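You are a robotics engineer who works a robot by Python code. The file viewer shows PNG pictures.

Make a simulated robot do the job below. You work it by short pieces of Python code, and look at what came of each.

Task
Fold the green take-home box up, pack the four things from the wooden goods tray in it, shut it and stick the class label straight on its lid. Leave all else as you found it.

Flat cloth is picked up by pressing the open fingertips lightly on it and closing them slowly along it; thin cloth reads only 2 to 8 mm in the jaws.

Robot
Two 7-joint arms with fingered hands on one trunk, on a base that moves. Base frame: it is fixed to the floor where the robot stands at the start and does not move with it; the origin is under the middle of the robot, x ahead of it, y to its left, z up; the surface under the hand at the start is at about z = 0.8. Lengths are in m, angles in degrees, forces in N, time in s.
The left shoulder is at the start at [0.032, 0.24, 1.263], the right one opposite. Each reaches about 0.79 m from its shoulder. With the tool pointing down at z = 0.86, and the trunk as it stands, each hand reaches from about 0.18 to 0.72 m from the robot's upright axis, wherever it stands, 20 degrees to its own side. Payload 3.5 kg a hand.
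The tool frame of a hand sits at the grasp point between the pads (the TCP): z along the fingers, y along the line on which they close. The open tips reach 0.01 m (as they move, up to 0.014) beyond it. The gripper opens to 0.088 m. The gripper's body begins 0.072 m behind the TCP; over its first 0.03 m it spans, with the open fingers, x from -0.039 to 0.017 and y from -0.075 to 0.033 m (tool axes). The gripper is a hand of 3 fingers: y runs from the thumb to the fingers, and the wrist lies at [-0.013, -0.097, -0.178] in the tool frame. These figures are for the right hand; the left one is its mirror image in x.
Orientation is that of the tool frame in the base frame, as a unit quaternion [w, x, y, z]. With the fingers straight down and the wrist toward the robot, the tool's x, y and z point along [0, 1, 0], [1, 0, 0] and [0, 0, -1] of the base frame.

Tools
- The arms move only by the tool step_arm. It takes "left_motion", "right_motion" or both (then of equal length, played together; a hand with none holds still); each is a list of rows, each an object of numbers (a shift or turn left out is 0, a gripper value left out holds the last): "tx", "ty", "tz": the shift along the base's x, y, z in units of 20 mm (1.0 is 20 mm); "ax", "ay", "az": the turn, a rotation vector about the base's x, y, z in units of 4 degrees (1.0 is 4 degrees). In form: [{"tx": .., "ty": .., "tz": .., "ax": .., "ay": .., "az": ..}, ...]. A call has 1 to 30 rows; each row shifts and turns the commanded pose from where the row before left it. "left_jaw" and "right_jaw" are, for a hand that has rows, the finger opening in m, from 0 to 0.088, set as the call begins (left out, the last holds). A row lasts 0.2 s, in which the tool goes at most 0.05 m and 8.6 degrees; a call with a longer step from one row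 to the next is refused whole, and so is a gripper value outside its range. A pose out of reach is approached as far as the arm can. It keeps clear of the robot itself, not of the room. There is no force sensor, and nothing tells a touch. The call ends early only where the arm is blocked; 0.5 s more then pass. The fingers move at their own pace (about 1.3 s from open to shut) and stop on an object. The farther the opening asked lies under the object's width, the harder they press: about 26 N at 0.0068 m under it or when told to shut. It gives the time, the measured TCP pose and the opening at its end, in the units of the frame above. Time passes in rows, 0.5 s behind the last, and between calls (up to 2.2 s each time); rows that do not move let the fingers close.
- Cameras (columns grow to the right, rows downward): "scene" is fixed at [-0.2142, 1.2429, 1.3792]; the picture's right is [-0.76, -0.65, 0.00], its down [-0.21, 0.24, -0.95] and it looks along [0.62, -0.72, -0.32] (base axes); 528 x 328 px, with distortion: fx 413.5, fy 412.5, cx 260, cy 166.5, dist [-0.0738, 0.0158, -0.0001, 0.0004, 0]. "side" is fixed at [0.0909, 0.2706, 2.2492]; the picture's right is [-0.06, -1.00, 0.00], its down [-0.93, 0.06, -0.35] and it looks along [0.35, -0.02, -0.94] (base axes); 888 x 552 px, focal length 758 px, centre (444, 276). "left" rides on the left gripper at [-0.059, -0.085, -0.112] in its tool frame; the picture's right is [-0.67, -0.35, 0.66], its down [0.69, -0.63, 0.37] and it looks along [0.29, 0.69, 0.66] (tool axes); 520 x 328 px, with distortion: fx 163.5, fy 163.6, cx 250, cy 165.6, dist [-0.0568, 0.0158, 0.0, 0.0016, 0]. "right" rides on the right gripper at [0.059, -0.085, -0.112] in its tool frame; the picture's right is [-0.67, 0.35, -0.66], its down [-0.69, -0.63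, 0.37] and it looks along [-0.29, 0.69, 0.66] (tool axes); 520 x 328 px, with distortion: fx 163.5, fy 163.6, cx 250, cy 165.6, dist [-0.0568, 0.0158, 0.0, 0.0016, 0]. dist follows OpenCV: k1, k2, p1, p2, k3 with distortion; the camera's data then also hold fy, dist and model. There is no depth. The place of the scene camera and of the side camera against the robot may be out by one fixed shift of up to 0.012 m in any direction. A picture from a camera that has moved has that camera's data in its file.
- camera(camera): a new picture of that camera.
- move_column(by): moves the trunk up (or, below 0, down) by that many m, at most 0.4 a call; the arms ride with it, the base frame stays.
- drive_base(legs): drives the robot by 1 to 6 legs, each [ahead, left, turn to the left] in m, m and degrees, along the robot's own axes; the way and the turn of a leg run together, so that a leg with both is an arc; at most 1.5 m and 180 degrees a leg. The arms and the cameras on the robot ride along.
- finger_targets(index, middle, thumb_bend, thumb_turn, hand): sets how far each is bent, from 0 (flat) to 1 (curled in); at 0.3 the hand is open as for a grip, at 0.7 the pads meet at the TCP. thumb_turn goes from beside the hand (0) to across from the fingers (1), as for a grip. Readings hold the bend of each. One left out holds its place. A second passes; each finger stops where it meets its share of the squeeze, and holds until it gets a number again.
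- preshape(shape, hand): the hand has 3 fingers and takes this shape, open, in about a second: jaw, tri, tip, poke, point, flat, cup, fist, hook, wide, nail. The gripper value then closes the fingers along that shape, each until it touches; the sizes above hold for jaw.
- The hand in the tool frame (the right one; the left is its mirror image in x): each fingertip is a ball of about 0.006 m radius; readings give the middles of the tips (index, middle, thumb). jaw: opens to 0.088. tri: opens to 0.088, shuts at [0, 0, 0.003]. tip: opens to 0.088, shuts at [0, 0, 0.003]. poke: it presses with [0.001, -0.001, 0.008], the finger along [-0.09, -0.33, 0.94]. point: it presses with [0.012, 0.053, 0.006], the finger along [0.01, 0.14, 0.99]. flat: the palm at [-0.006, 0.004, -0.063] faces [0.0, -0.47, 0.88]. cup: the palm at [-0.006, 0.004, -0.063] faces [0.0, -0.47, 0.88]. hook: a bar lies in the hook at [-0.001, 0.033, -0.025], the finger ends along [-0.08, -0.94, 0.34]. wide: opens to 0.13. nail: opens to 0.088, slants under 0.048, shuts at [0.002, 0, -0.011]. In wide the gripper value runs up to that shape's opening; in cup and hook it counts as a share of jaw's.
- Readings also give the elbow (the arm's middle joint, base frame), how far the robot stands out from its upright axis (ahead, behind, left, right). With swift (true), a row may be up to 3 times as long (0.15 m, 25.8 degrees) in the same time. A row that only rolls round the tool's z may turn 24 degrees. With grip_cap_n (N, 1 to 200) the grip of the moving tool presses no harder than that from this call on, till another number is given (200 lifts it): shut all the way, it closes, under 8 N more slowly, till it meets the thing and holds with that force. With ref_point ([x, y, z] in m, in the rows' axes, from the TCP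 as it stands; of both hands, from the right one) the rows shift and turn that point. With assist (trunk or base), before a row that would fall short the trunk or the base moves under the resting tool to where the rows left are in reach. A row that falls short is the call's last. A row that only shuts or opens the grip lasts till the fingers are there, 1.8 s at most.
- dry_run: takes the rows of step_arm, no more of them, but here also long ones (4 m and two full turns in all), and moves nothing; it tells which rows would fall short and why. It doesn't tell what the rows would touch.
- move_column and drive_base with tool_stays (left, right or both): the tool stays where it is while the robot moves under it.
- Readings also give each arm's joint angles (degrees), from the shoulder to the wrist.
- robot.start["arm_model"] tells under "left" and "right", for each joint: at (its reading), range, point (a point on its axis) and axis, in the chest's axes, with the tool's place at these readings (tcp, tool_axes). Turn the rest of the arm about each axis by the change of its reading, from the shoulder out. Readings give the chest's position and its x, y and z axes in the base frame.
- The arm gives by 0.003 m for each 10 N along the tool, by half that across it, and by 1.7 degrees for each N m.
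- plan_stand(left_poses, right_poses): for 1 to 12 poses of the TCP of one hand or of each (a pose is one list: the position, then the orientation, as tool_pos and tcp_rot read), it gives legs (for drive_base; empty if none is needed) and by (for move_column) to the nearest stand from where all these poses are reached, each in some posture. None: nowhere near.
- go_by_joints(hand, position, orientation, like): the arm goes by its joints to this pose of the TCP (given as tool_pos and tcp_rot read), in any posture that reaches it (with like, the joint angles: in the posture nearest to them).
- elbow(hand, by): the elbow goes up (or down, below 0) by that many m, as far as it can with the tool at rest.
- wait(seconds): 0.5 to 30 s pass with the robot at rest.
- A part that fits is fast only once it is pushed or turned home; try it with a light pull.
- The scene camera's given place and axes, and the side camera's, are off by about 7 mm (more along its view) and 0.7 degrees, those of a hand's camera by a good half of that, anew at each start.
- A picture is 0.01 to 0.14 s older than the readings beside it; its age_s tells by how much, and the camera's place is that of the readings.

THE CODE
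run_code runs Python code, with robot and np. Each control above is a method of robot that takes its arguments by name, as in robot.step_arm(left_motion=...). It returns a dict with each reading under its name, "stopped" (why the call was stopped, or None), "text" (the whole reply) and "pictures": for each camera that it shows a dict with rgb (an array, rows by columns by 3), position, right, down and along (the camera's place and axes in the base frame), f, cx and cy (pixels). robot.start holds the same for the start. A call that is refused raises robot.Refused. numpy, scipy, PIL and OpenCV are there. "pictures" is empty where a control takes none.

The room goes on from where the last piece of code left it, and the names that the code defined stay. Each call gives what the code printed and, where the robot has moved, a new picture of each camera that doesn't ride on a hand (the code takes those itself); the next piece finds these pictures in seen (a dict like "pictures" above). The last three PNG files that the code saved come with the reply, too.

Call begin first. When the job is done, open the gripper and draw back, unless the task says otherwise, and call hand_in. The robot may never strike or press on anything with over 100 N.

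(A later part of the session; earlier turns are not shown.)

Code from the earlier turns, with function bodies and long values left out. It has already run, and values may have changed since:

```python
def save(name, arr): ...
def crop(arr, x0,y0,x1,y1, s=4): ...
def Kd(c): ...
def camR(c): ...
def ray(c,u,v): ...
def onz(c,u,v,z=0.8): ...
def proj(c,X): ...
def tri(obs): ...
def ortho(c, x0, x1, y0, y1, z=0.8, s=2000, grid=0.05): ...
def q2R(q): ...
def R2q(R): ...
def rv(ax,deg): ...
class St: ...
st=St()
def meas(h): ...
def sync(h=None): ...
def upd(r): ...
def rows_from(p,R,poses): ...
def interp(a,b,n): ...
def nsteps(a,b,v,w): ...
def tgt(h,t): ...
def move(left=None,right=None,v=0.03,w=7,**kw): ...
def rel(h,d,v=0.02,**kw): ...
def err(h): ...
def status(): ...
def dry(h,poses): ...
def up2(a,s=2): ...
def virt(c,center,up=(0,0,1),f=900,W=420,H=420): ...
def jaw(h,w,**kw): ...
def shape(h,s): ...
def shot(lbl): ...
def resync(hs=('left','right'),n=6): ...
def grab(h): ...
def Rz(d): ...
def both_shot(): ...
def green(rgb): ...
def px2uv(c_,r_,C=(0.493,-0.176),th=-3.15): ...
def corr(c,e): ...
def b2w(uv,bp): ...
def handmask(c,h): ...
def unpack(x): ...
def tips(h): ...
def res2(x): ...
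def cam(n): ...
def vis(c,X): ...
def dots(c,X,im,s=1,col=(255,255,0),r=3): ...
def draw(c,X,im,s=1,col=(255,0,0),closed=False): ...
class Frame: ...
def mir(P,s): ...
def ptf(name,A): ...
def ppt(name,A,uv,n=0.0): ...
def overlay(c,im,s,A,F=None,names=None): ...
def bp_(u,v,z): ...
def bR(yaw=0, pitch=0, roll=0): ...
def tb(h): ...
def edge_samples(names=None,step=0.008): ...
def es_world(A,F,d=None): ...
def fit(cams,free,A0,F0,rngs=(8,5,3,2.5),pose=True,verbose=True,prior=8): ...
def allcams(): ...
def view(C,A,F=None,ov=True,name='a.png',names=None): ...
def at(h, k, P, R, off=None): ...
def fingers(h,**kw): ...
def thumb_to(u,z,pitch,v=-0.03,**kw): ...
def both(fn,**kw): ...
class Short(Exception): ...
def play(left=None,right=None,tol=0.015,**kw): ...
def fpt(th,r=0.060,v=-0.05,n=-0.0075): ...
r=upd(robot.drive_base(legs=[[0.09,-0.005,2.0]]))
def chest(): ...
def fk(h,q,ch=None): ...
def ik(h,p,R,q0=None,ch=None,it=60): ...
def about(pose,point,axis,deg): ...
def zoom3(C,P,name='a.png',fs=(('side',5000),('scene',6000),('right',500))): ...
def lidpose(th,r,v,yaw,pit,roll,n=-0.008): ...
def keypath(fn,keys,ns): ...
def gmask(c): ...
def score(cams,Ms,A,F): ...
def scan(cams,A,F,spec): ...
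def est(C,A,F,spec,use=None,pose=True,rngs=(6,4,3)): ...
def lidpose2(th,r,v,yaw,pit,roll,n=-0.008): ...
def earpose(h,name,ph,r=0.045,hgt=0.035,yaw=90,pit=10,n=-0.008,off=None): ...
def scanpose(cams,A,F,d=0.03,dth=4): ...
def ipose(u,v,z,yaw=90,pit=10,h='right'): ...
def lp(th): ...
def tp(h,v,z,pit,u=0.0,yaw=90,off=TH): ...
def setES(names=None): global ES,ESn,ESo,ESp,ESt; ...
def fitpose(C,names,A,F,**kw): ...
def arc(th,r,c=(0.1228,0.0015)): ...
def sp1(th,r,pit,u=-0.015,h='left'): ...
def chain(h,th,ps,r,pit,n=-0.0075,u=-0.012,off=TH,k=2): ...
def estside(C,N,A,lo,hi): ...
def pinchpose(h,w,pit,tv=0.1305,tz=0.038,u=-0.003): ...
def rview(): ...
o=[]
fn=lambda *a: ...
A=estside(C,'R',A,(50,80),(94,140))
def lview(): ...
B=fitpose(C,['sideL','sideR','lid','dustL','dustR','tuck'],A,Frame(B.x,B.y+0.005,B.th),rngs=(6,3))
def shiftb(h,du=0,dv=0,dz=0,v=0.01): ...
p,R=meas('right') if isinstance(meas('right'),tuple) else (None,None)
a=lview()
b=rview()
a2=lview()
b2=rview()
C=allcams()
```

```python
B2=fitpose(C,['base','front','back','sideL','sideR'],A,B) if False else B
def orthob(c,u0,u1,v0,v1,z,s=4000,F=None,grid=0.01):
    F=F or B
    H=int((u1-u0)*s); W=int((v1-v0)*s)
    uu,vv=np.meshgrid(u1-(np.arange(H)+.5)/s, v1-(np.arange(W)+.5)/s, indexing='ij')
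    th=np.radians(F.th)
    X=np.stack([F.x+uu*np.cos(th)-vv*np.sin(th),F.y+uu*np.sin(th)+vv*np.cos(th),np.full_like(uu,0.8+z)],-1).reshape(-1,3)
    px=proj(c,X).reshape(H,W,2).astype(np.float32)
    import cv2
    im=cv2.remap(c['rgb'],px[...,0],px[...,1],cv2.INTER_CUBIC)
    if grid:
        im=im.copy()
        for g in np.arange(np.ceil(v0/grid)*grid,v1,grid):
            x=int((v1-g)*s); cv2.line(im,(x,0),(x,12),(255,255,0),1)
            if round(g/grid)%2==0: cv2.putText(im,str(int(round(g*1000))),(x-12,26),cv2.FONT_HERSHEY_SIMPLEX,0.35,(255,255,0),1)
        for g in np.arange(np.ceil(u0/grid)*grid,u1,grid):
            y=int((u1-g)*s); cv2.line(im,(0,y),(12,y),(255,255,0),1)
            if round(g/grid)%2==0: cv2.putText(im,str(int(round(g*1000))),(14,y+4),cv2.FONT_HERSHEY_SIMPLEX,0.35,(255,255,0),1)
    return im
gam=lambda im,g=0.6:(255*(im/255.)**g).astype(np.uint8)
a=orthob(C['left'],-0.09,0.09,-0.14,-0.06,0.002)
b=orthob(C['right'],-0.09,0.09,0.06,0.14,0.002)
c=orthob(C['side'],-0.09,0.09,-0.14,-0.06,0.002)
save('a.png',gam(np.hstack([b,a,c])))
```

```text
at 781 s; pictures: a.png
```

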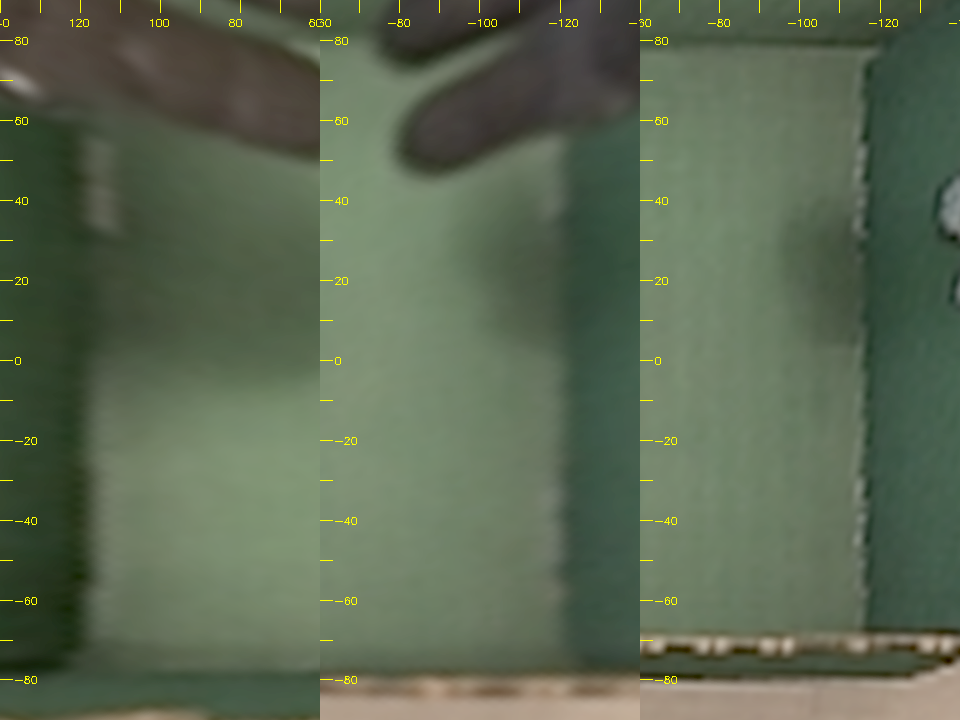

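```python
print(robot.start.keys())
print({k:v for k,v in st.last.items() if k not in ('text','pictures')})
shiftb('left',dz=0.06,v=0.05)
pL=(np.array([0.36,0.22,1.02]),bR(-30,0))
print(dry('left',interp(st.cmd['left'],pL,12)))
pR=(bp_(0.0,0.15,0.125),bR(90,25))
print(dry('right',interp(st.cmd['right'],pR,12)))
```

```text
dict_keys(['stopped', 'text', 'time', 'left_tool_pos', 'left_tcp_rot', 'left_opening', 'left_shape', 'left_bend', 'left_fingertips', 'left_joint angles', 'left_elbow', 'right_tool_pos', 'right_tcp_rot', 'right_opening', 'right_shape', 'right_bend', 'right_fingertips', 'right_joint angles', 'right_elbow', 'trunk travel left (down, up)', 'robot x, y, heading', 'stands out', 'chest position', 'chest axes', 'pictures', 'arm_model'])
{'stopped': None, 'time': 781.4, 'left_tool_pos': [0.3411, -0.1634, 0.9099], 'left_tcp_rot': [0.0, 0.998, 0.06, 0.001], 'left_opening': 0.0593, 'left_shape': 'jaw', 'left_bend': [0.43, 0.43, 0.43, 0.99], 'left_fingertips': [[-0.0046, 0.0364, 0.0034], [0.01, 0.0355, 0.0024], [0.0003, -0.0371, 0.0013]], 'left_joint angles': [69.2, 48.2, -66.3, 121.8, 89.0, -64.6, 22.8], 'left_elbow': [0.3013, 0.2221, 1.0862], 'right_tool_pos': [0.3423, -0.331, 0.9176], 'right_tcp_rot': [0.002, 0.027, 0.994, 0.106], 'right_opening': 0.0333, 'right_shape': 'jaw', 'right_bend': [0.54, 0.54, 0.55, 1.0], 'right_fingertips': [[0.005, 0.0229, 0.0042], [-0.0106, 0.0226, 0.0044], [-0.0005, -0.0249, 0.003]], 'right_joint angles': [33.2, 65.1, -29.4, 120.1, 123.0, -71.2, -26.4], 'right_elbow': [0.1342, -0.6594, 1.0461], "left joints allow a turn about the tool's z of": [260.0, -90.0], 'trunk travel left (down, up)': [-0.234, 0.221], 'robot x, y, heading': [-0.0368, -0.1583, -2.1], 'stands out': [0.449, 0.25, 0.448, 0.568], 'chest position': [-0.0224, -0.1581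, 1.1573], 'chest axes': [[0.9907, -0.0332, -0.1318], [0.0336, 0.9994, 0.0007], [0.1317, -0.0051, 0.9913]]}
every row is in reach
left fingertips at the last pose, as now bent (base frame): [[0.388, 0.197, 1.016], [0.395, 0.209, 1.016], [0.329, 0.241, 1.017]]
right hand would fall short: row 11, 12 (row 11: the arm would meet the other arm; short by 0.022 m and 1.0 degrees; the last pose is in reach with the trunk moved by -0.05 m; with assist the robot looks for a place from which the rows are in reach)
right fingertips at the last pose, as now bent (base frame): [[0.354, -0.039, 0.933], [0.369, -0.04, 0.932], [0.356, -0.083, 0.913]]
at 782 s; pictures: scene, side
```

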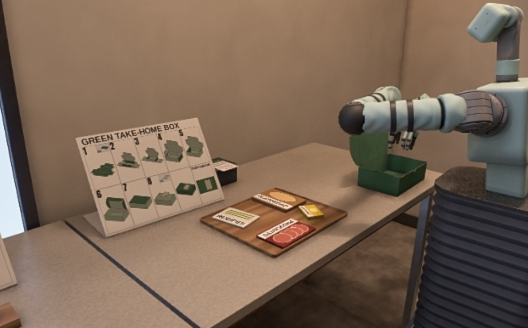

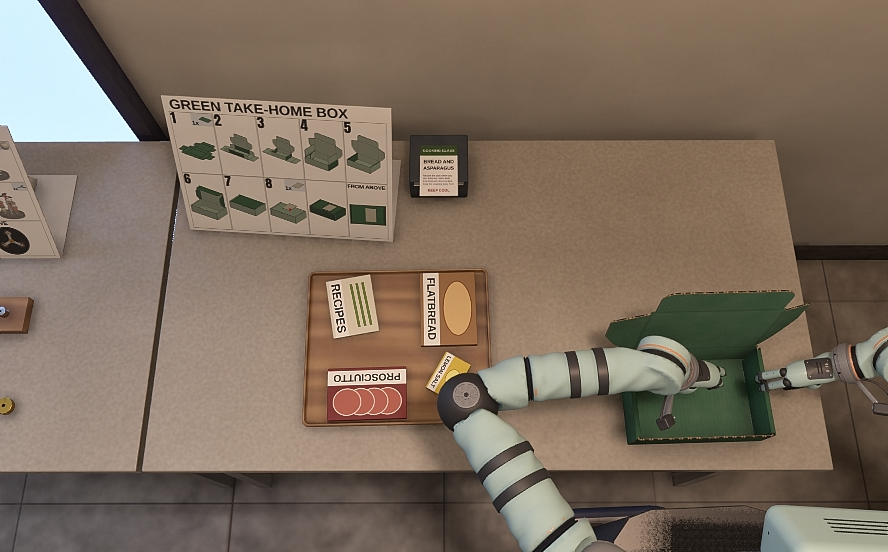

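```python
p,R=st.cmd['left']
move(left=(np.array([0.34,0.05,1.0]),R),v=0.04)
move(left=pL,v=0.04)
move(right=pR,v=0.03)
status()
C=allcams()
a=virt(C['right'],bp_(0,0.115,0.01),f=700,W=1000,H=420)['rgb']
b=orthob(C['right'],-0.09,0.09,0.06,0.14,0.002)
save('a.png',gam(a)); save('b.png',gam(b)); save('c.png',up2(C['left']['rgb']))
```

```text
left [0.3596 0.2199 1.0175] err [-0.4 -0.1 -2.5] [ 0.1 -0.2 -0.2] open 0.0593 q [44.3, 126.4, -52.6, 125.4, 138.9, -34.0, -18.9] elb [0.0242, 0.3381, 1.3086]
right [ 0.3583 -0.0619  0.9257] err [2.  1.5 0.7] [ 0.1  0.1 -0.4] open 0.0333 q [50.3, 24.7, -47.2, 107.6, 87.8, -60.1, -5.2] elb [0.2413, -0.4735, 0.9625]
at 789 s; pictures: scene, side, a.png, b.png, c.png
```

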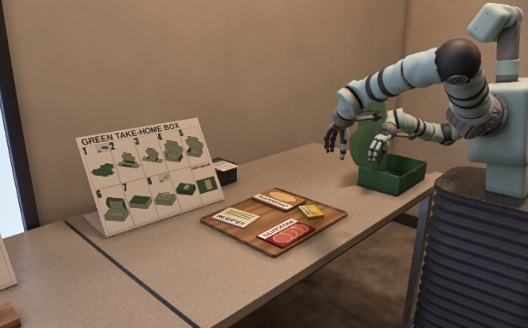

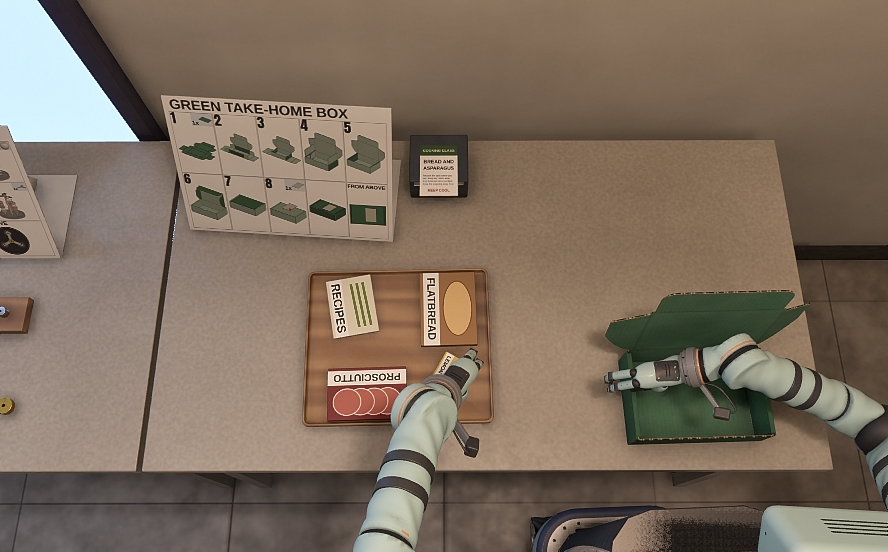

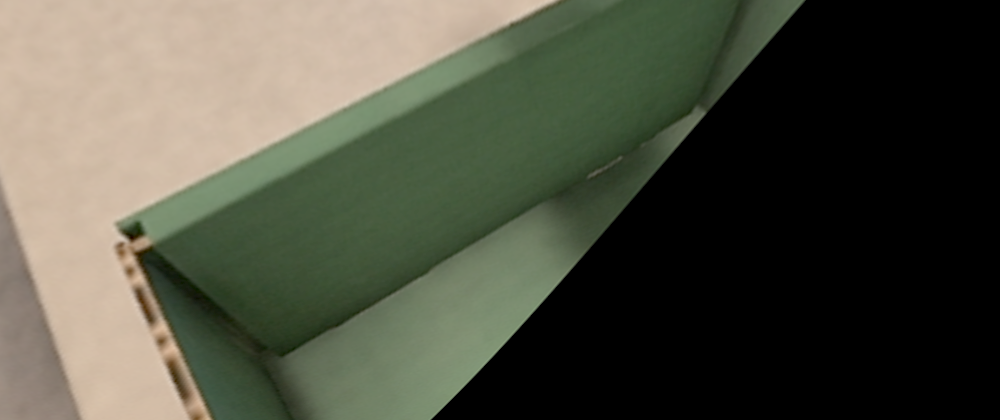

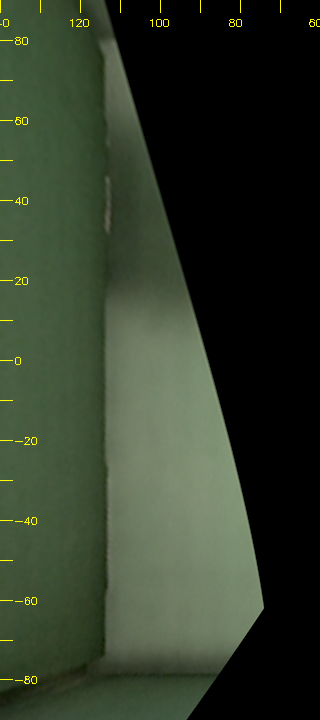

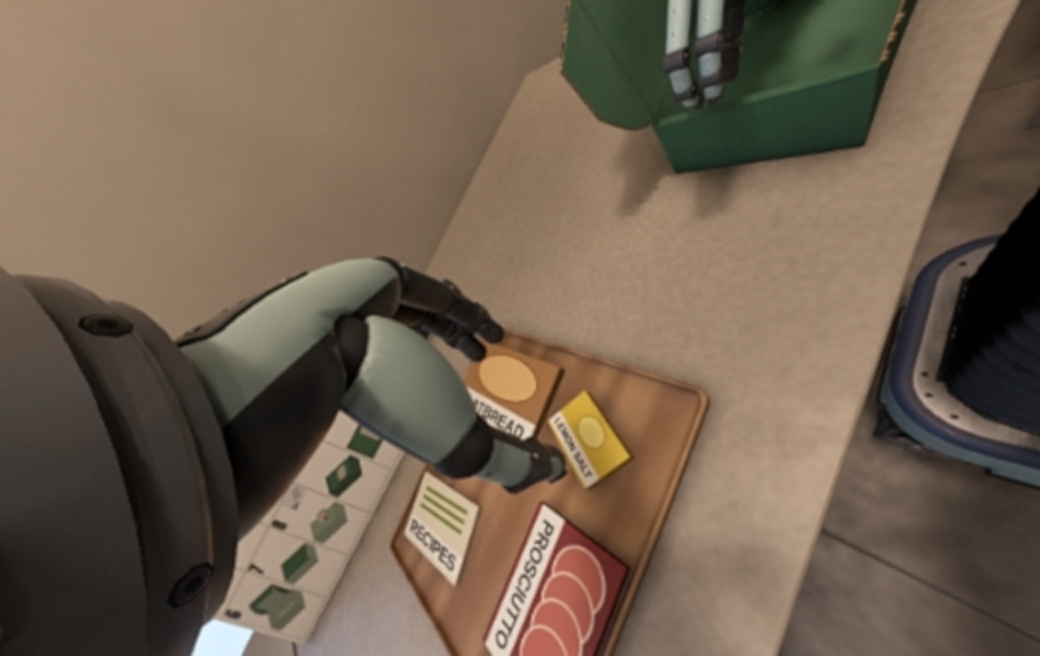

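```python
move(right=(bp_(-0.03,-0.08,0.20),bR(70,10)),v=0.04)
move(right=(np.array([0.26,-0.36,1.03]),bR(50,10)),v=0.04)
r=robot.drive_base(legs=[[0.0,0.20,2.1]]); upd(r); sync(); resync()
print(r['robot x, y, heading'],r['stopped'])
status()
TS=[]
for P,R in [((0.45,0.33,0.96),bR(-60,0)),((0.56,0.36,0.93),bR(-70,0))]:
    ps=(np.array(P),R)
    print(dry('left',interp(st.cmd['left'],ps,12)))
```

```text
NOTE: ['right hand out of reach, approached as far as the arm can: row 1 (row 1: joint 4 at its end (1 is at the shoulder); short by 0.008 m and 2.0 degrees)']
{'right': (array([ 44. ,  52.8, -22.6]), array([ 0.3,  0.2, 14.5]))}
Traceback (most recent call last):
  File "code101", line 2, in <module>
    move(right=(np.array([0.26,-0.36,1.03]),bR(50,10)),v=0.04)
    ~~~~^^^^^^^^^^^^^^^^^^^^^^^^^^^^^^^^^^^^^^^^^^^^^^^^^^^^^^
  File "code3", line 51, in move
    return play(**{k:interp(st.cmd[k],T[k],n) for k in T},**kw)
  File "code27", line 19, in play
    raise Short()
Short
at 793 s; pictures: scene, side
```

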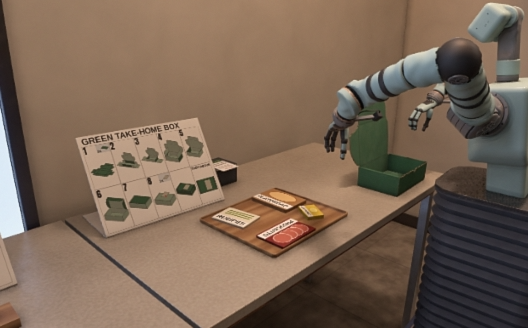

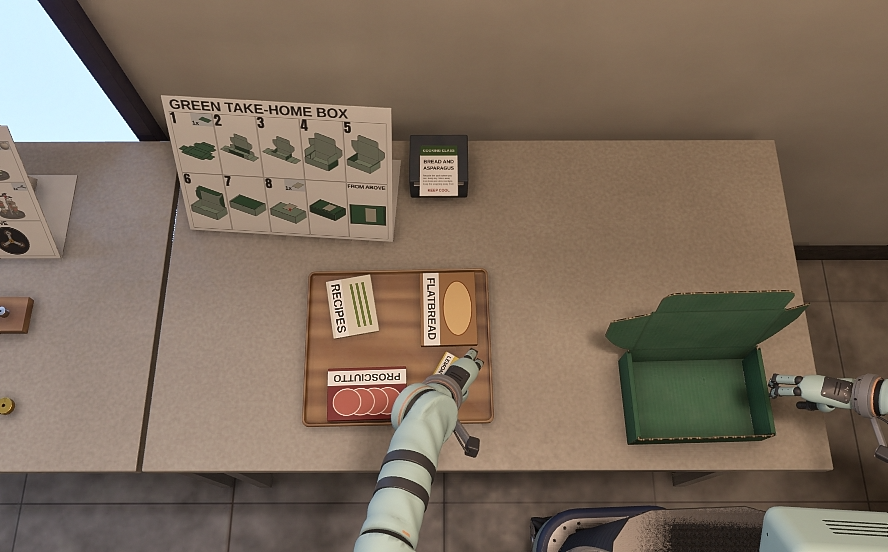

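```python
sync(); resync(); status()
r=robot.move_column(by=0.06); upd(r); sync(); resync()
r=robot.drive_base(legs=[[0.0,0.20,2.1]]); upd(r); sync(); resync()
print(r['robot x, y, heading'],r['stopped'],r['chest position'])
status()
TS=[]
for P,R in [((0.45,0.33,0.96),bR(-60,0)),((0.56,0.36,0.93),bR(-70,0))]:
    ps=(np.array(P),R)
    print(dry('left',interp(st.cmd['left'],ps,12)))
```

```text
resync left [-0.9 -0.3  0.4]
resync right [-0.5 -1.1  1.2]
left [0.3601 0.2204 1.018 ] err [ 0.  -0.5 -0.5] [0.1 0.  0. ] open 0.0593 q [44.6, 126.4, -53.0, 125.1, 139.3, -34.2, -19.3] elb [0.0247, 0.3412, 1.3101]
right [ 0.3038 -0.3089  1.0086] err [ 0.4 -0.6 -0. ] [0. 0. 0.] open 0.0333 q [33.5, 67.9, -14.7, 143.9, 103.6, -76.2, 28.7] elb [0.1314, -0.6648, 1.0657]
resync left [-0.3 -0.3  1.8]
resync right [-0.1 -0.7  1.7]
resync left [-1.1 -1.8  0.4]
resync right [ 0.5 -0.2  0.1]
[-0.0305, 0.0397, 0.1] None [-0.0378, 0.0426, 1.2186]
left [0.348  0.4335 1.0776] err [-0.6 -1.2 -0.8] [0. 0. 0.] open 0.0593 q [41.3, 120.1, -50.0, 122.1, 132.7, -38.0, -11.6] elb [0.0058, 0.5528, 1.3547]
right [ 0.3123 -0.0956  1.0697] err [-0.2  0.1  0.8] [ 0. -0.  0.] open 0.0333 q [45.5, 80.3, -35.9, 140.6, 100.1, -56.0, 22.1] elb [0.1402, -0.473, 1.2052]
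every row is in reach
left fingertips at the last pose, as now bent (base frame): [[0.462, 0.296, 0.957], [0.475, 0.302, 0.957], [0.434, 0.363, 0.958]]
every row is in reach
left fingertips at the last pose, as now bent (base frame): [[0.566, 0.325, 0.927], [0.579, 0.329, 0.927], [0.549, 0.396, 0.927]]
at 808 s; pictures: scene, side
```

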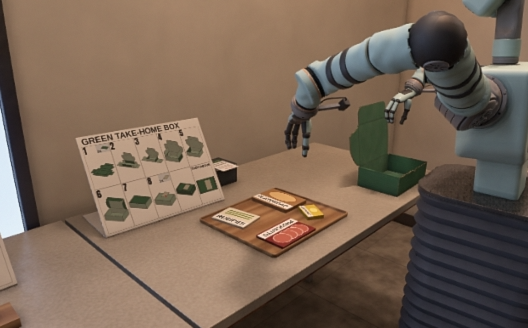

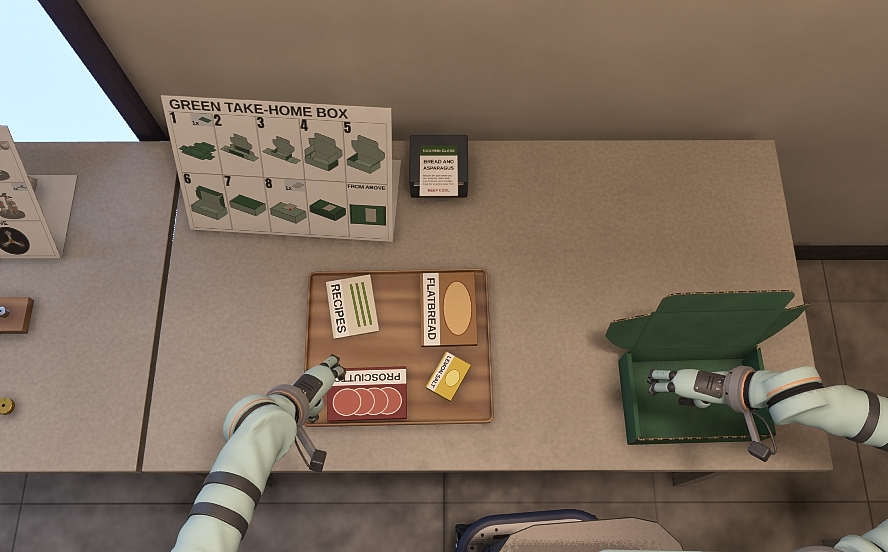

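```python
shape('left','wide')
print(st.last['left_opening'],st.last['left_fingertips'])
TS=[]
for P,R in [((0.43,0.40,0.93),bR(-60,0)),((0.52,0.33,0.89),bR(-70,0)),((0.56,0.20,0.89),bR(-70,0)),((0.44,0.20,0.89),bR(-70,0))]:
    ps=(np.array(P),R)
    move(left=ps,v=0.035)
    TS.append(cam('left'))
status()
save('a.png',np.vstack([up2(TS[0]['rgb']),up2(TS[1]['rgb'])]))
save('b.png',np.vstack([up2(TS[2]['rgb']),up2(TS[3]['rgb'])]))
```

```text
0.128 [[-0.0052, 0.0692, -0.0106], [0.0098, 0.0681, -0.0089], [0.0014, -0.0706, -0.0115]]
left [0.4395 0.2007 0.8897] err [-0.5  0.7 -0.3] [0.1 0.1 0.2] open 0.13 q [56.4, 58.5, -67.0, 96.9, 106.7, -50.8, -20.0] elb [0.2204, 0.4881, 1.1414]
right [ 0.3128 -0.0954  1.0692] err [0.3 0.3 0.3] [ 0. -0.  0.] open 0.0333 q [45.1, 80.4, -35.9, 140.7, 99.8, -55.8, 22.0] elb [0.1399, -0.4706, 1.2073]
at 815 s; pictures: scene, side, a.png, b.png
```

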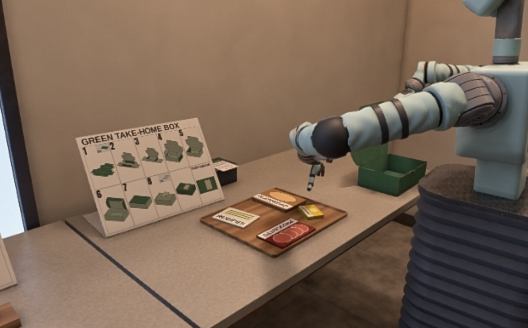

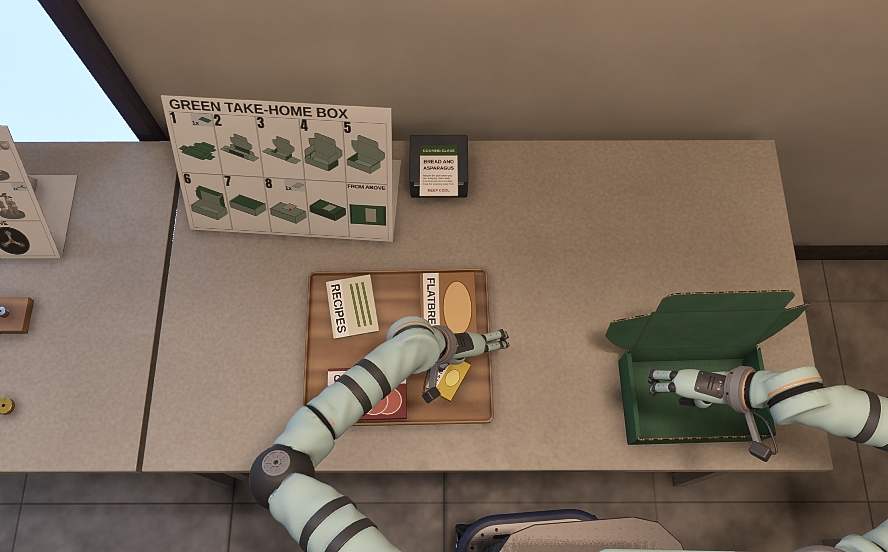

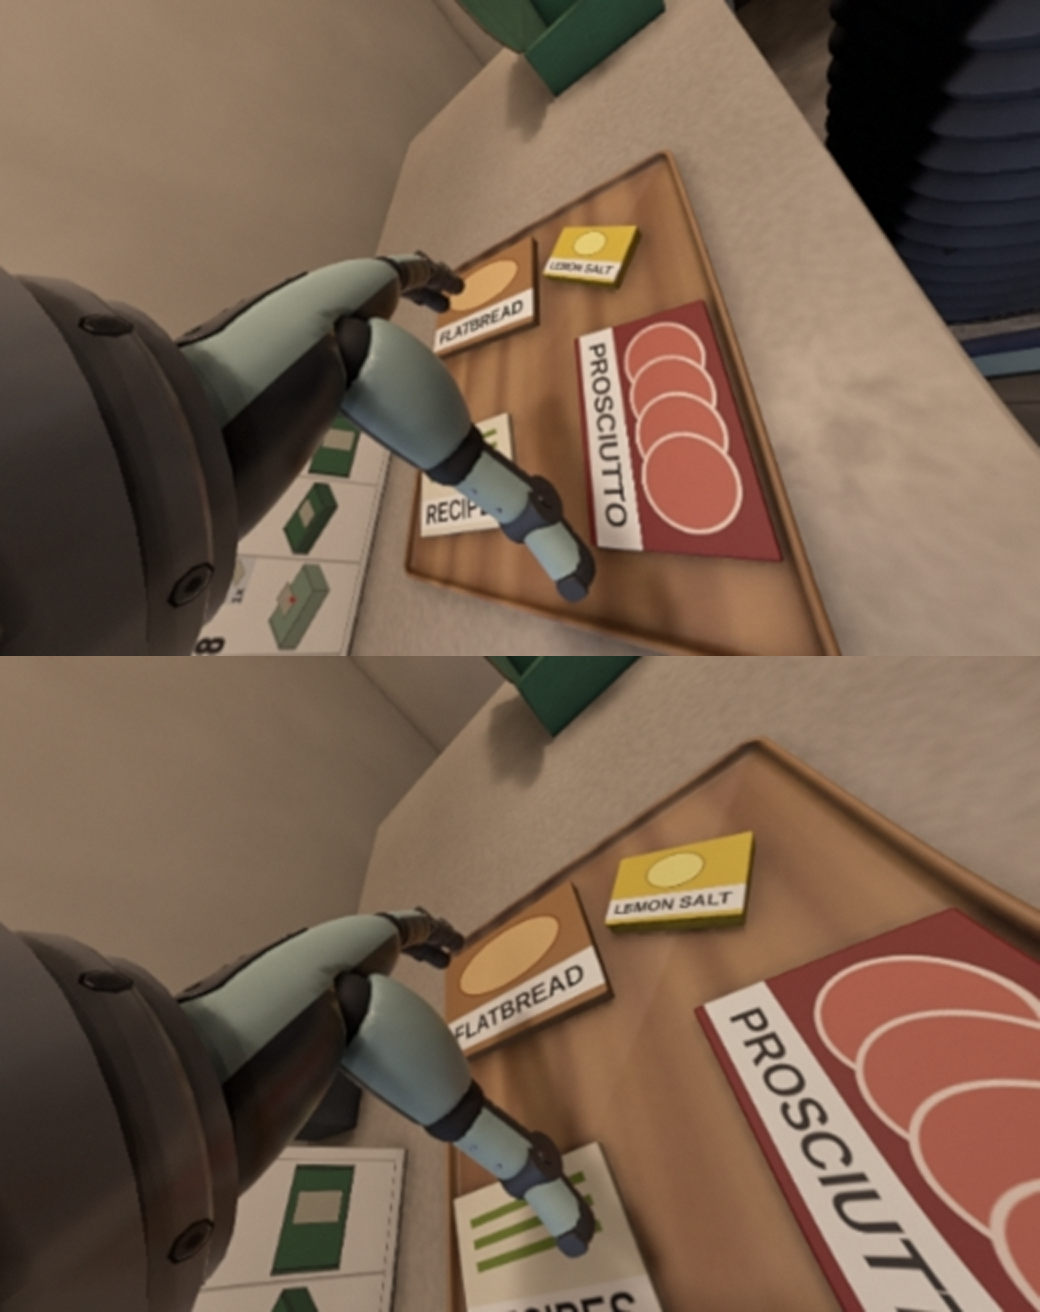

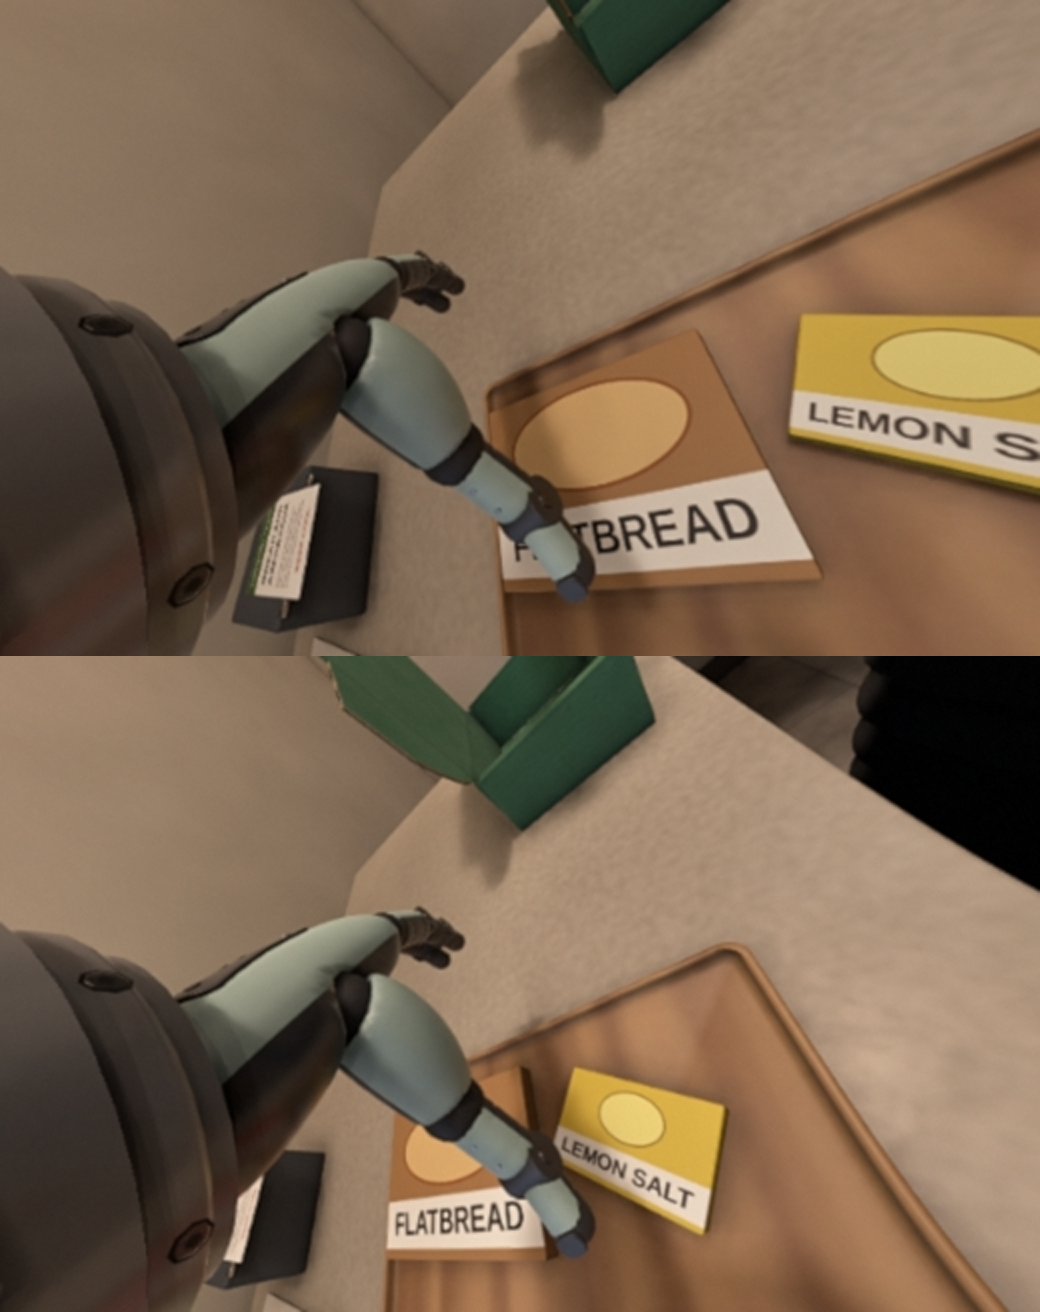

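```python
def T2(*obs):
    o=[(TS[i],(u+.5)/2-.5,(v+.5)/2-.5) for i,u,v in obs]
    X=tri(o)
    X=X[0] if isinstance(X,tuple) else X
    res=[np.round(np.ravel(proj(c,np.array([X])))-[u,v],1).tolist() for c,u,v in o]
    print(np.round(X,4),res); return X
print('lemon')
T2((0,566,226),(1,621,203),(2,802,314),(3,575,412))
T2((0,637,225),(1,754,175),(3,726,449))
T2((0,617,283),(1,745,259),(3,706,570))
T2((0,545,277),(1,606,267),(2,789,432))
print('flat')
T2((0,531,239),(1,571,227),(2,695,329),(3,521,411))
T2((0,533,319),(1,607,330),(2,813,560))
T2((0,539,324),(1,612,340),(2,822,577))
T2((2,504,580),(3,387,593))
print('pros')
T2((0,705,301),(1,955,253))
T2((0,578,336),(1,701,351))
print('rec')
T2((0,508,414),(1,597,487))
S=cam('side')
save('a.png',ortho(S,0.30,0.70,0.12,0.55,z=0.815,s=2200))
```

```text
lemon
[0.4437 0.1932 0.8198] [[-0.5, 0.4], [0.3, -0.0], [0.0, -1.0], [0.4, 0.0]]
[0.3782 0.2365 0.819 ] [[0.6, -0.0], [-0.9, -0.2], [-0.1, 0.6]]
[0.4074 0.2795 0.8131] [[0.4, -0.1], [-1.2, -0.0], [0.7, 0.8]]
[0.4739 0.2381 0.8174] [[-0.1, -1.0], [0.3, 1.3], [0.1, 0.2]]
flat
[0.486  0.177  0.8161] [[0.7, -0.8], [-0.5, 0.1], [-0.7, 0.6], [0.1, 0.8]]
[0.4903 0.2816 0.817 ] [[0.5, -0.6], [-0.5, 0.4], [-0.1, 1.1]]
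[0.4901 0.2863 0.8108] [[-0.4, 0.2], [0.4, -0.0], [0.0, -0.8]]
[0.6361 0.2726 0.8215] [[-0.1, -1.0], [-0.1, 0.8]]
pros
[0.353  0.3225 0.8132] [[-0.0, -0.2], [0.1, 0.2]]
[0.4479 0.3183 0.8171] [[-0.0, 0.7], [-0.2, -1.1]]
rec
[0.5281 0.3667 0.8125] [[-0.0, -0.0], [-0.0, 0.0]]
at 815 s; pictures: a.png
```

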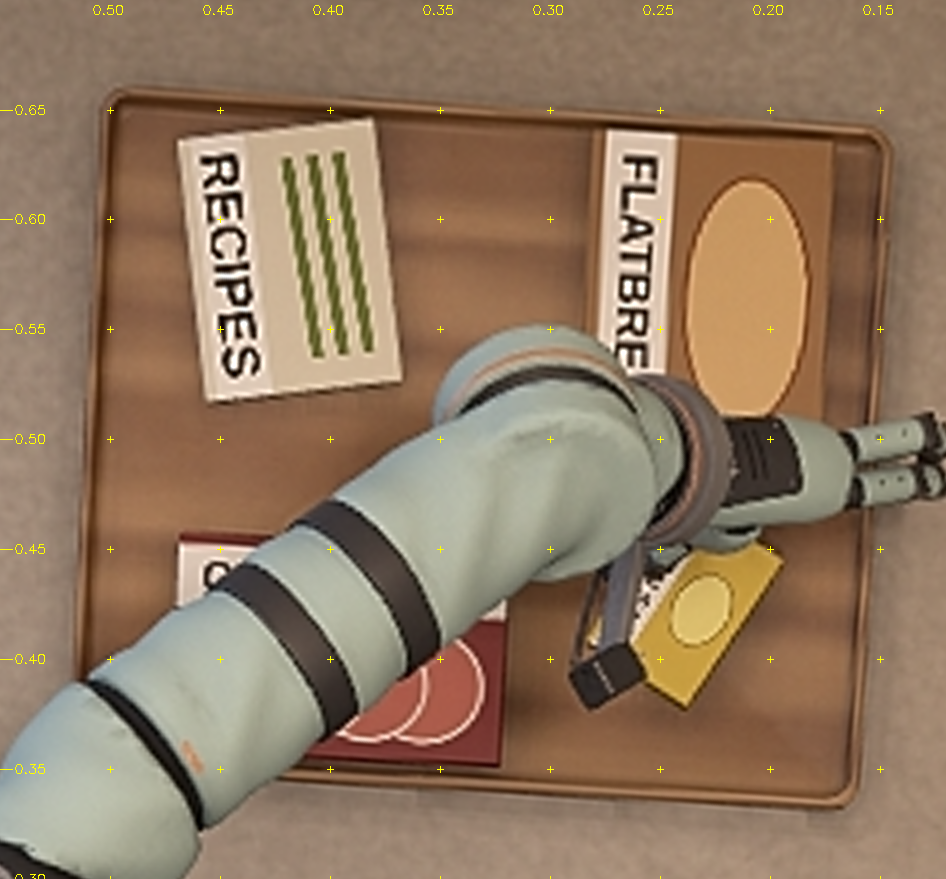

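```python
def wR(yaw,pitch=0,roll=0): return bR(yaw-B.th,pitch,roll)
FB=np.array([0.563,0.2265])
move(left=(np.array([FB[0],FB[1],0.86]),wR(-92)),v=0.03)
jaw('left',0.118)
print(st.last['left_opening'],st.last['left_fingertips']); print(np.round(tips('left'),4))
move(left=(np.array([FB[0],FB[1],0.828]),wR(-92)),v=0.01)
print(np.round(tips('left'),4)); status()
c=cam('left'); 
o=ortho(c,0.46,0.67,0.13,0.32,z=0.817,s=3000,grid=0.02)
save('a.png',o); save('b.png',up2(c['rgb']))
```

```text
0.1196 [[-0.0048, 0.0639, -0.0072], [0.0087, 0.0652, -0.0069], [0.0006, -0.0654, -0.008]]
[[0.5558 0.1643 0.8662]
 [0.5692 0.1625 0.8659]
 [0.5659 0.2933 0.8672]]
NOTE: ['left hand out of reach, approached as far as the arm can: row 1 (row 1: the arm is stretched; short by 0.009 m and 0.0 degrees)']
{'left': (array([ 0.1,  0. , 30.4]), array([ 0.1, -0. , -0.1]))}
Traceback (most recent call last):
  File "code105", line 6, in <module>
    move(left=(np.array([FB[0],FB[1],0.828]),wR(-92)),v=0.01)
    ~~~~^^^^^^^^^^^^^^^^^^^^^^^^^^^^^^^^^^^^^^^^^^^^^^^^^^^^^
  File "code3", line 51, in move
    return play(**{k:interp(st.cmd[k],T[k],n) for k in T},**kw)
  File "code27", line 19, in play
    raise Short()
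Short
at 820 s; pictures: scene, side
```

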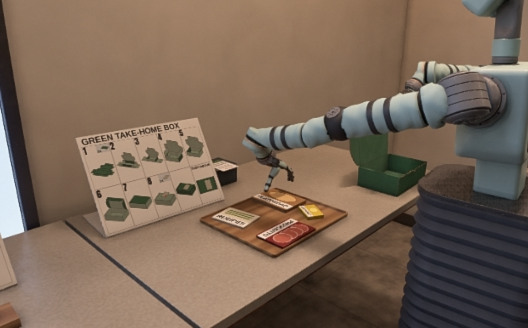

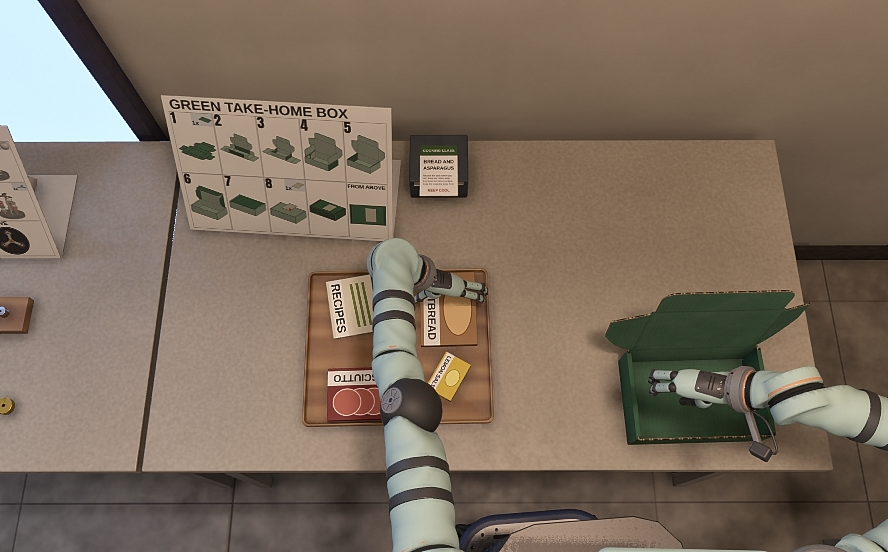

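```python
sync(); resync()
move(left=(np.array([0.54,FB[1],0.90]),wR(-92)),v=0.02)
r=robot.move_column(by=-0.09,tool_stays='left'); upd(r); sync(); resync(); print(r['stopped'])
r=robot.drive_base(legs=[[0.03,0.0,0]]); upd(r); sync(); resync()
print(r['robot x, y, heading'],r['stopped'],r['chest position'],r['trunk travel left (down, up)'])
status()
print(dry('left',interp(st.cmd['left'],(np.array([FB[0],FB[1],0.80]),wR(-92)),6)))
```

```text
resync left [-1.9  0.7  1.6]
resync right [-0.3  1.9  1.3]
resync left [-0.1  0.9 -1.3]
resync right [-0.7 -0.4  0.5]
None
resync left [-1.9 -0.7  2.1]
resync right [-1.7  0.4  0.7]
[-0.0031, 0.0403, 0.1] None [0.0262, 0.041, 1.1263] [-0.204, 0.251]
left [0.5683 0.2273 0.9002] err [-1.1  0.7  0.2] [0. 0. 0.] open 0.1198 q [64.4, 45.8, -35.0, 72.1, 128.6, -102.6, -30.3] elb [0.3194, 0.4334, 1.0352]
right [ 0.3482 -0.0951  0.9636] err [-0.3  0.1 -0.5] [-0. -0. -0.] open 0.0333 q [36.9, 73.9, -20.2, 144.3, 101.5, -68.4, 27.7] elb [0.1893, -0.4678, 1.0561]
every row is in reach
left fingertips at the last pose, as now bent (base frame): [[0.555, 0.163, 0.807], [0.569, 0.161, 0.806], [0.565, 0.293, 0.808]]
at 837 s; pictures: scene, side
```

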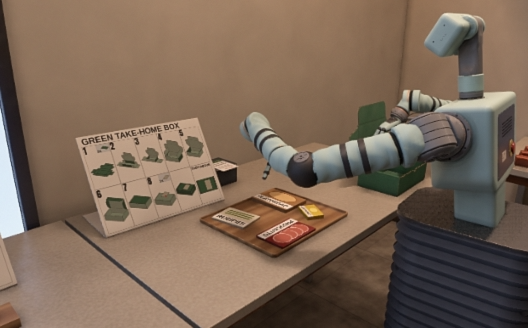

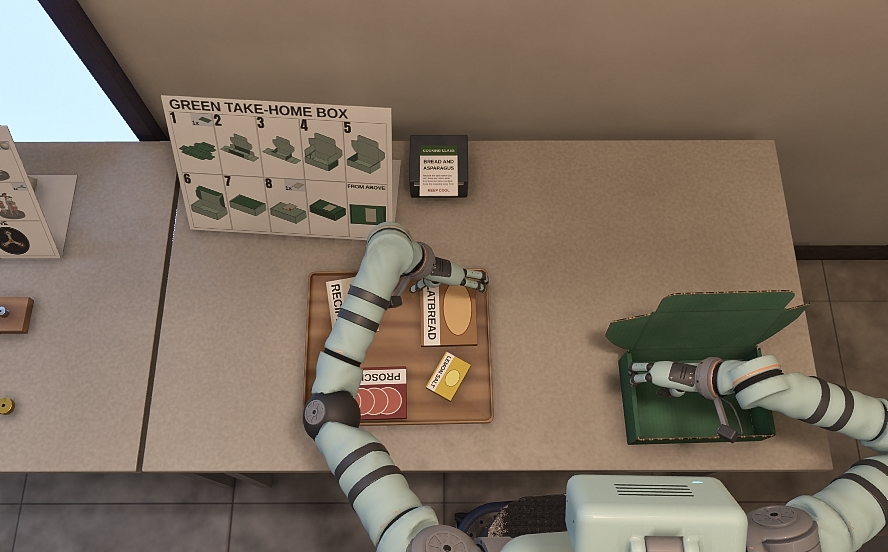

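```python
move(left=(np.array([FB[0],FB[1],0.822]),wR(-92)),v=0.015)
print(np.round(tips('left'),4)); status()
c=cam('left'); 
o=ortho(c,0.46,0.67,0.13,0.32,z=0.817,s=3000,grid=0.02)
im=up2(c['rgb']); dots(c,tips('left'),im,s=2)
save('a.png',o); save('b.png',im)
```

```text
[[0.5556 0.164  0.8307]
 [0.569  0.1627 0.8293]
 [0.5644 0.2942 0.8297]]
left [0.5625 0.2281 0.8222] err [-0.5  1.6  0.2] [-0.2  0.1  0.1] open 0.1198 q [57.3, 41.5, -34.6, 69.1, 120.8, -96.4, -39.0] elb [0.3062, 0.4236, 0.9903]
right [ 0.3482 -0.095   0.9637] err [-0.3  0.2 -0.4] [-0. -0. -0.] open 0.0333 q [37.0, 73.9, -20.2, 144.3, 101.5, -68.4, 27.7] elb [0.1903, -0.4685, 1.0572]
at 839 s; pictures: scene, side, a.png, b.png
```

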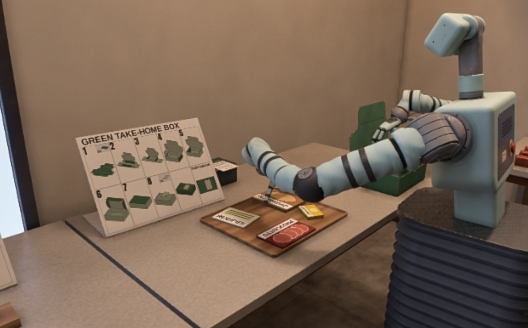

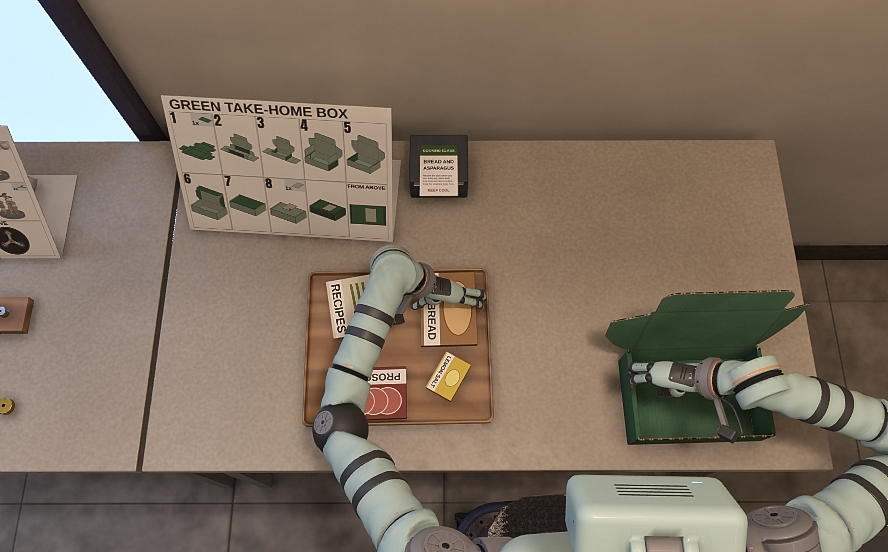

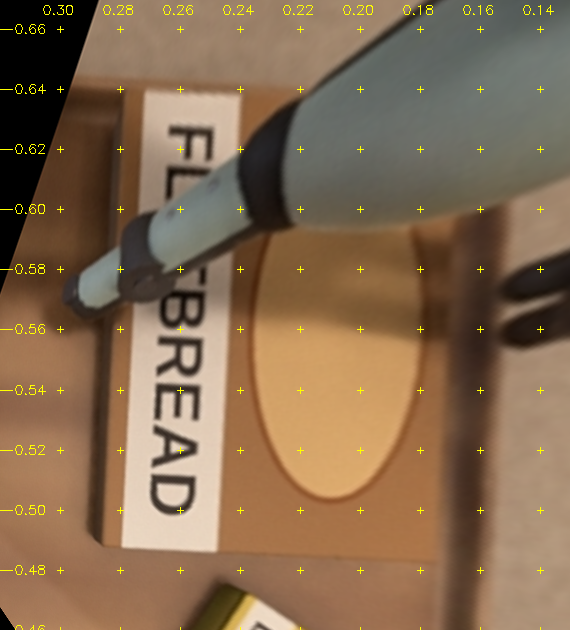

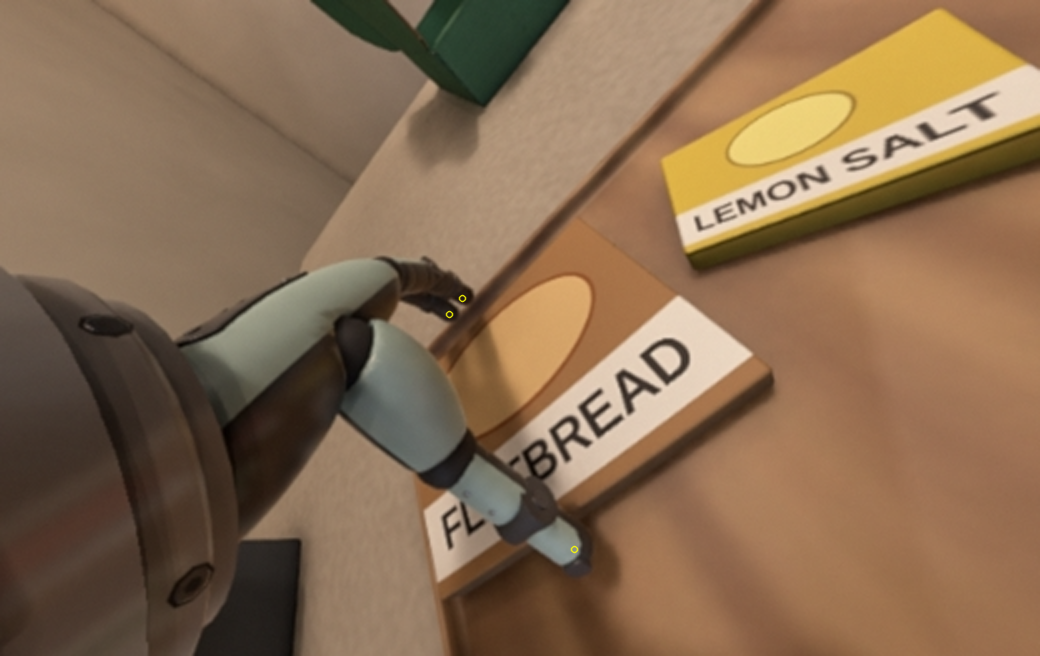

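```python
FB=np.array([0.563,0.2255])
for z in [0.814,0.809,0.806,0.803,0.801]:
    move(left=(np.array([FB[0],FB[1],z]),wR(-92)),v=0.004)
    e=err('left')[0]
    print(z,e,np.round(tips('left')[:,2],4),st.last['left_opening'])
    if e[2]>1.8: break
c=cam('left'); im=up2(c['rgb']); dots(c,tips('left'),im,s=2); save('b.png',im)
```

```text
0.814 [-0.8  0.7  0.9] [0.8234 0.822  0.8224] 0.1198
0.809 [-0.4  1.2  0.2] [0.8177 0.8163 0.8167] 0.1198
0.806 [-0.4  1.5  2.3] [0.8165 0.8152 0.8186] 0.1213
at 841 s; pictures: scene, side, b.png
```

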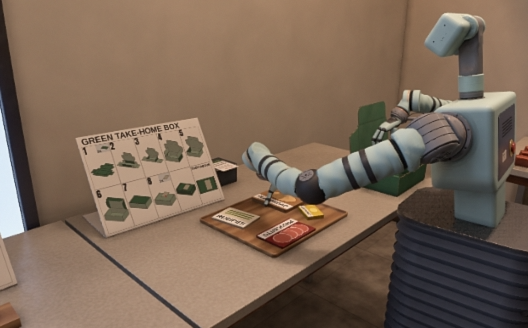

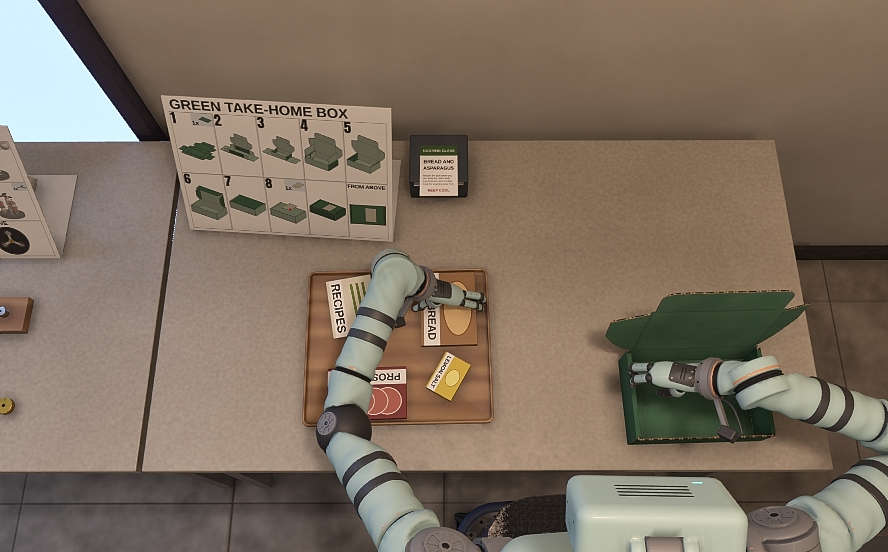

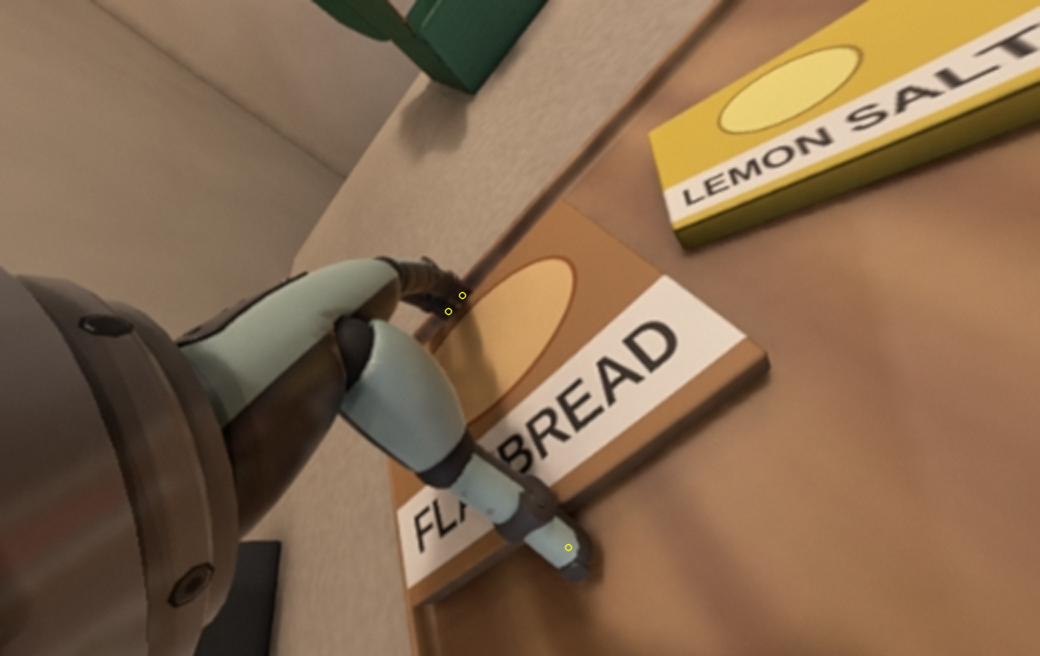

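```python
move(left=(np.array([FB[0],FB[1],0.8105]),wR(-92)),v=0.004)
jaw('left',0.09,grip_cap_n=12)
print(err('left')[0],np.round(tips('left'),4),st.last['left_opening'])
move(left=(np.array([FB[0],FB[1],0.84]),wR(-92)),v=0.006)
print(err('left')[0],np.round(tips('left'),4),st.last['left_opening'])
c=cam('left'); im=up2(c['rgb']); dots(c,tips('left'),im,s=2); save('b.png',im)
save('a.png',crop(cam('scene')['rgb'],190,130,370,260,5))
```

```text
[-0.5  1.3  0.2] [[0.5556 0.1683 0.8138]
 [0.5691 0.1682 0.8119]
 [0.5632 0.288  0.8159]] 0.1074
[ 0.4  0.4 -0.5] [[0.5558 0.1677 0.841 ]
 [0.571  0.1697 0.8396]
 [0.5658 0.2868 0.843 ]] 0.104
at 844 s; pictures: scene, side, b.png, a.png
```

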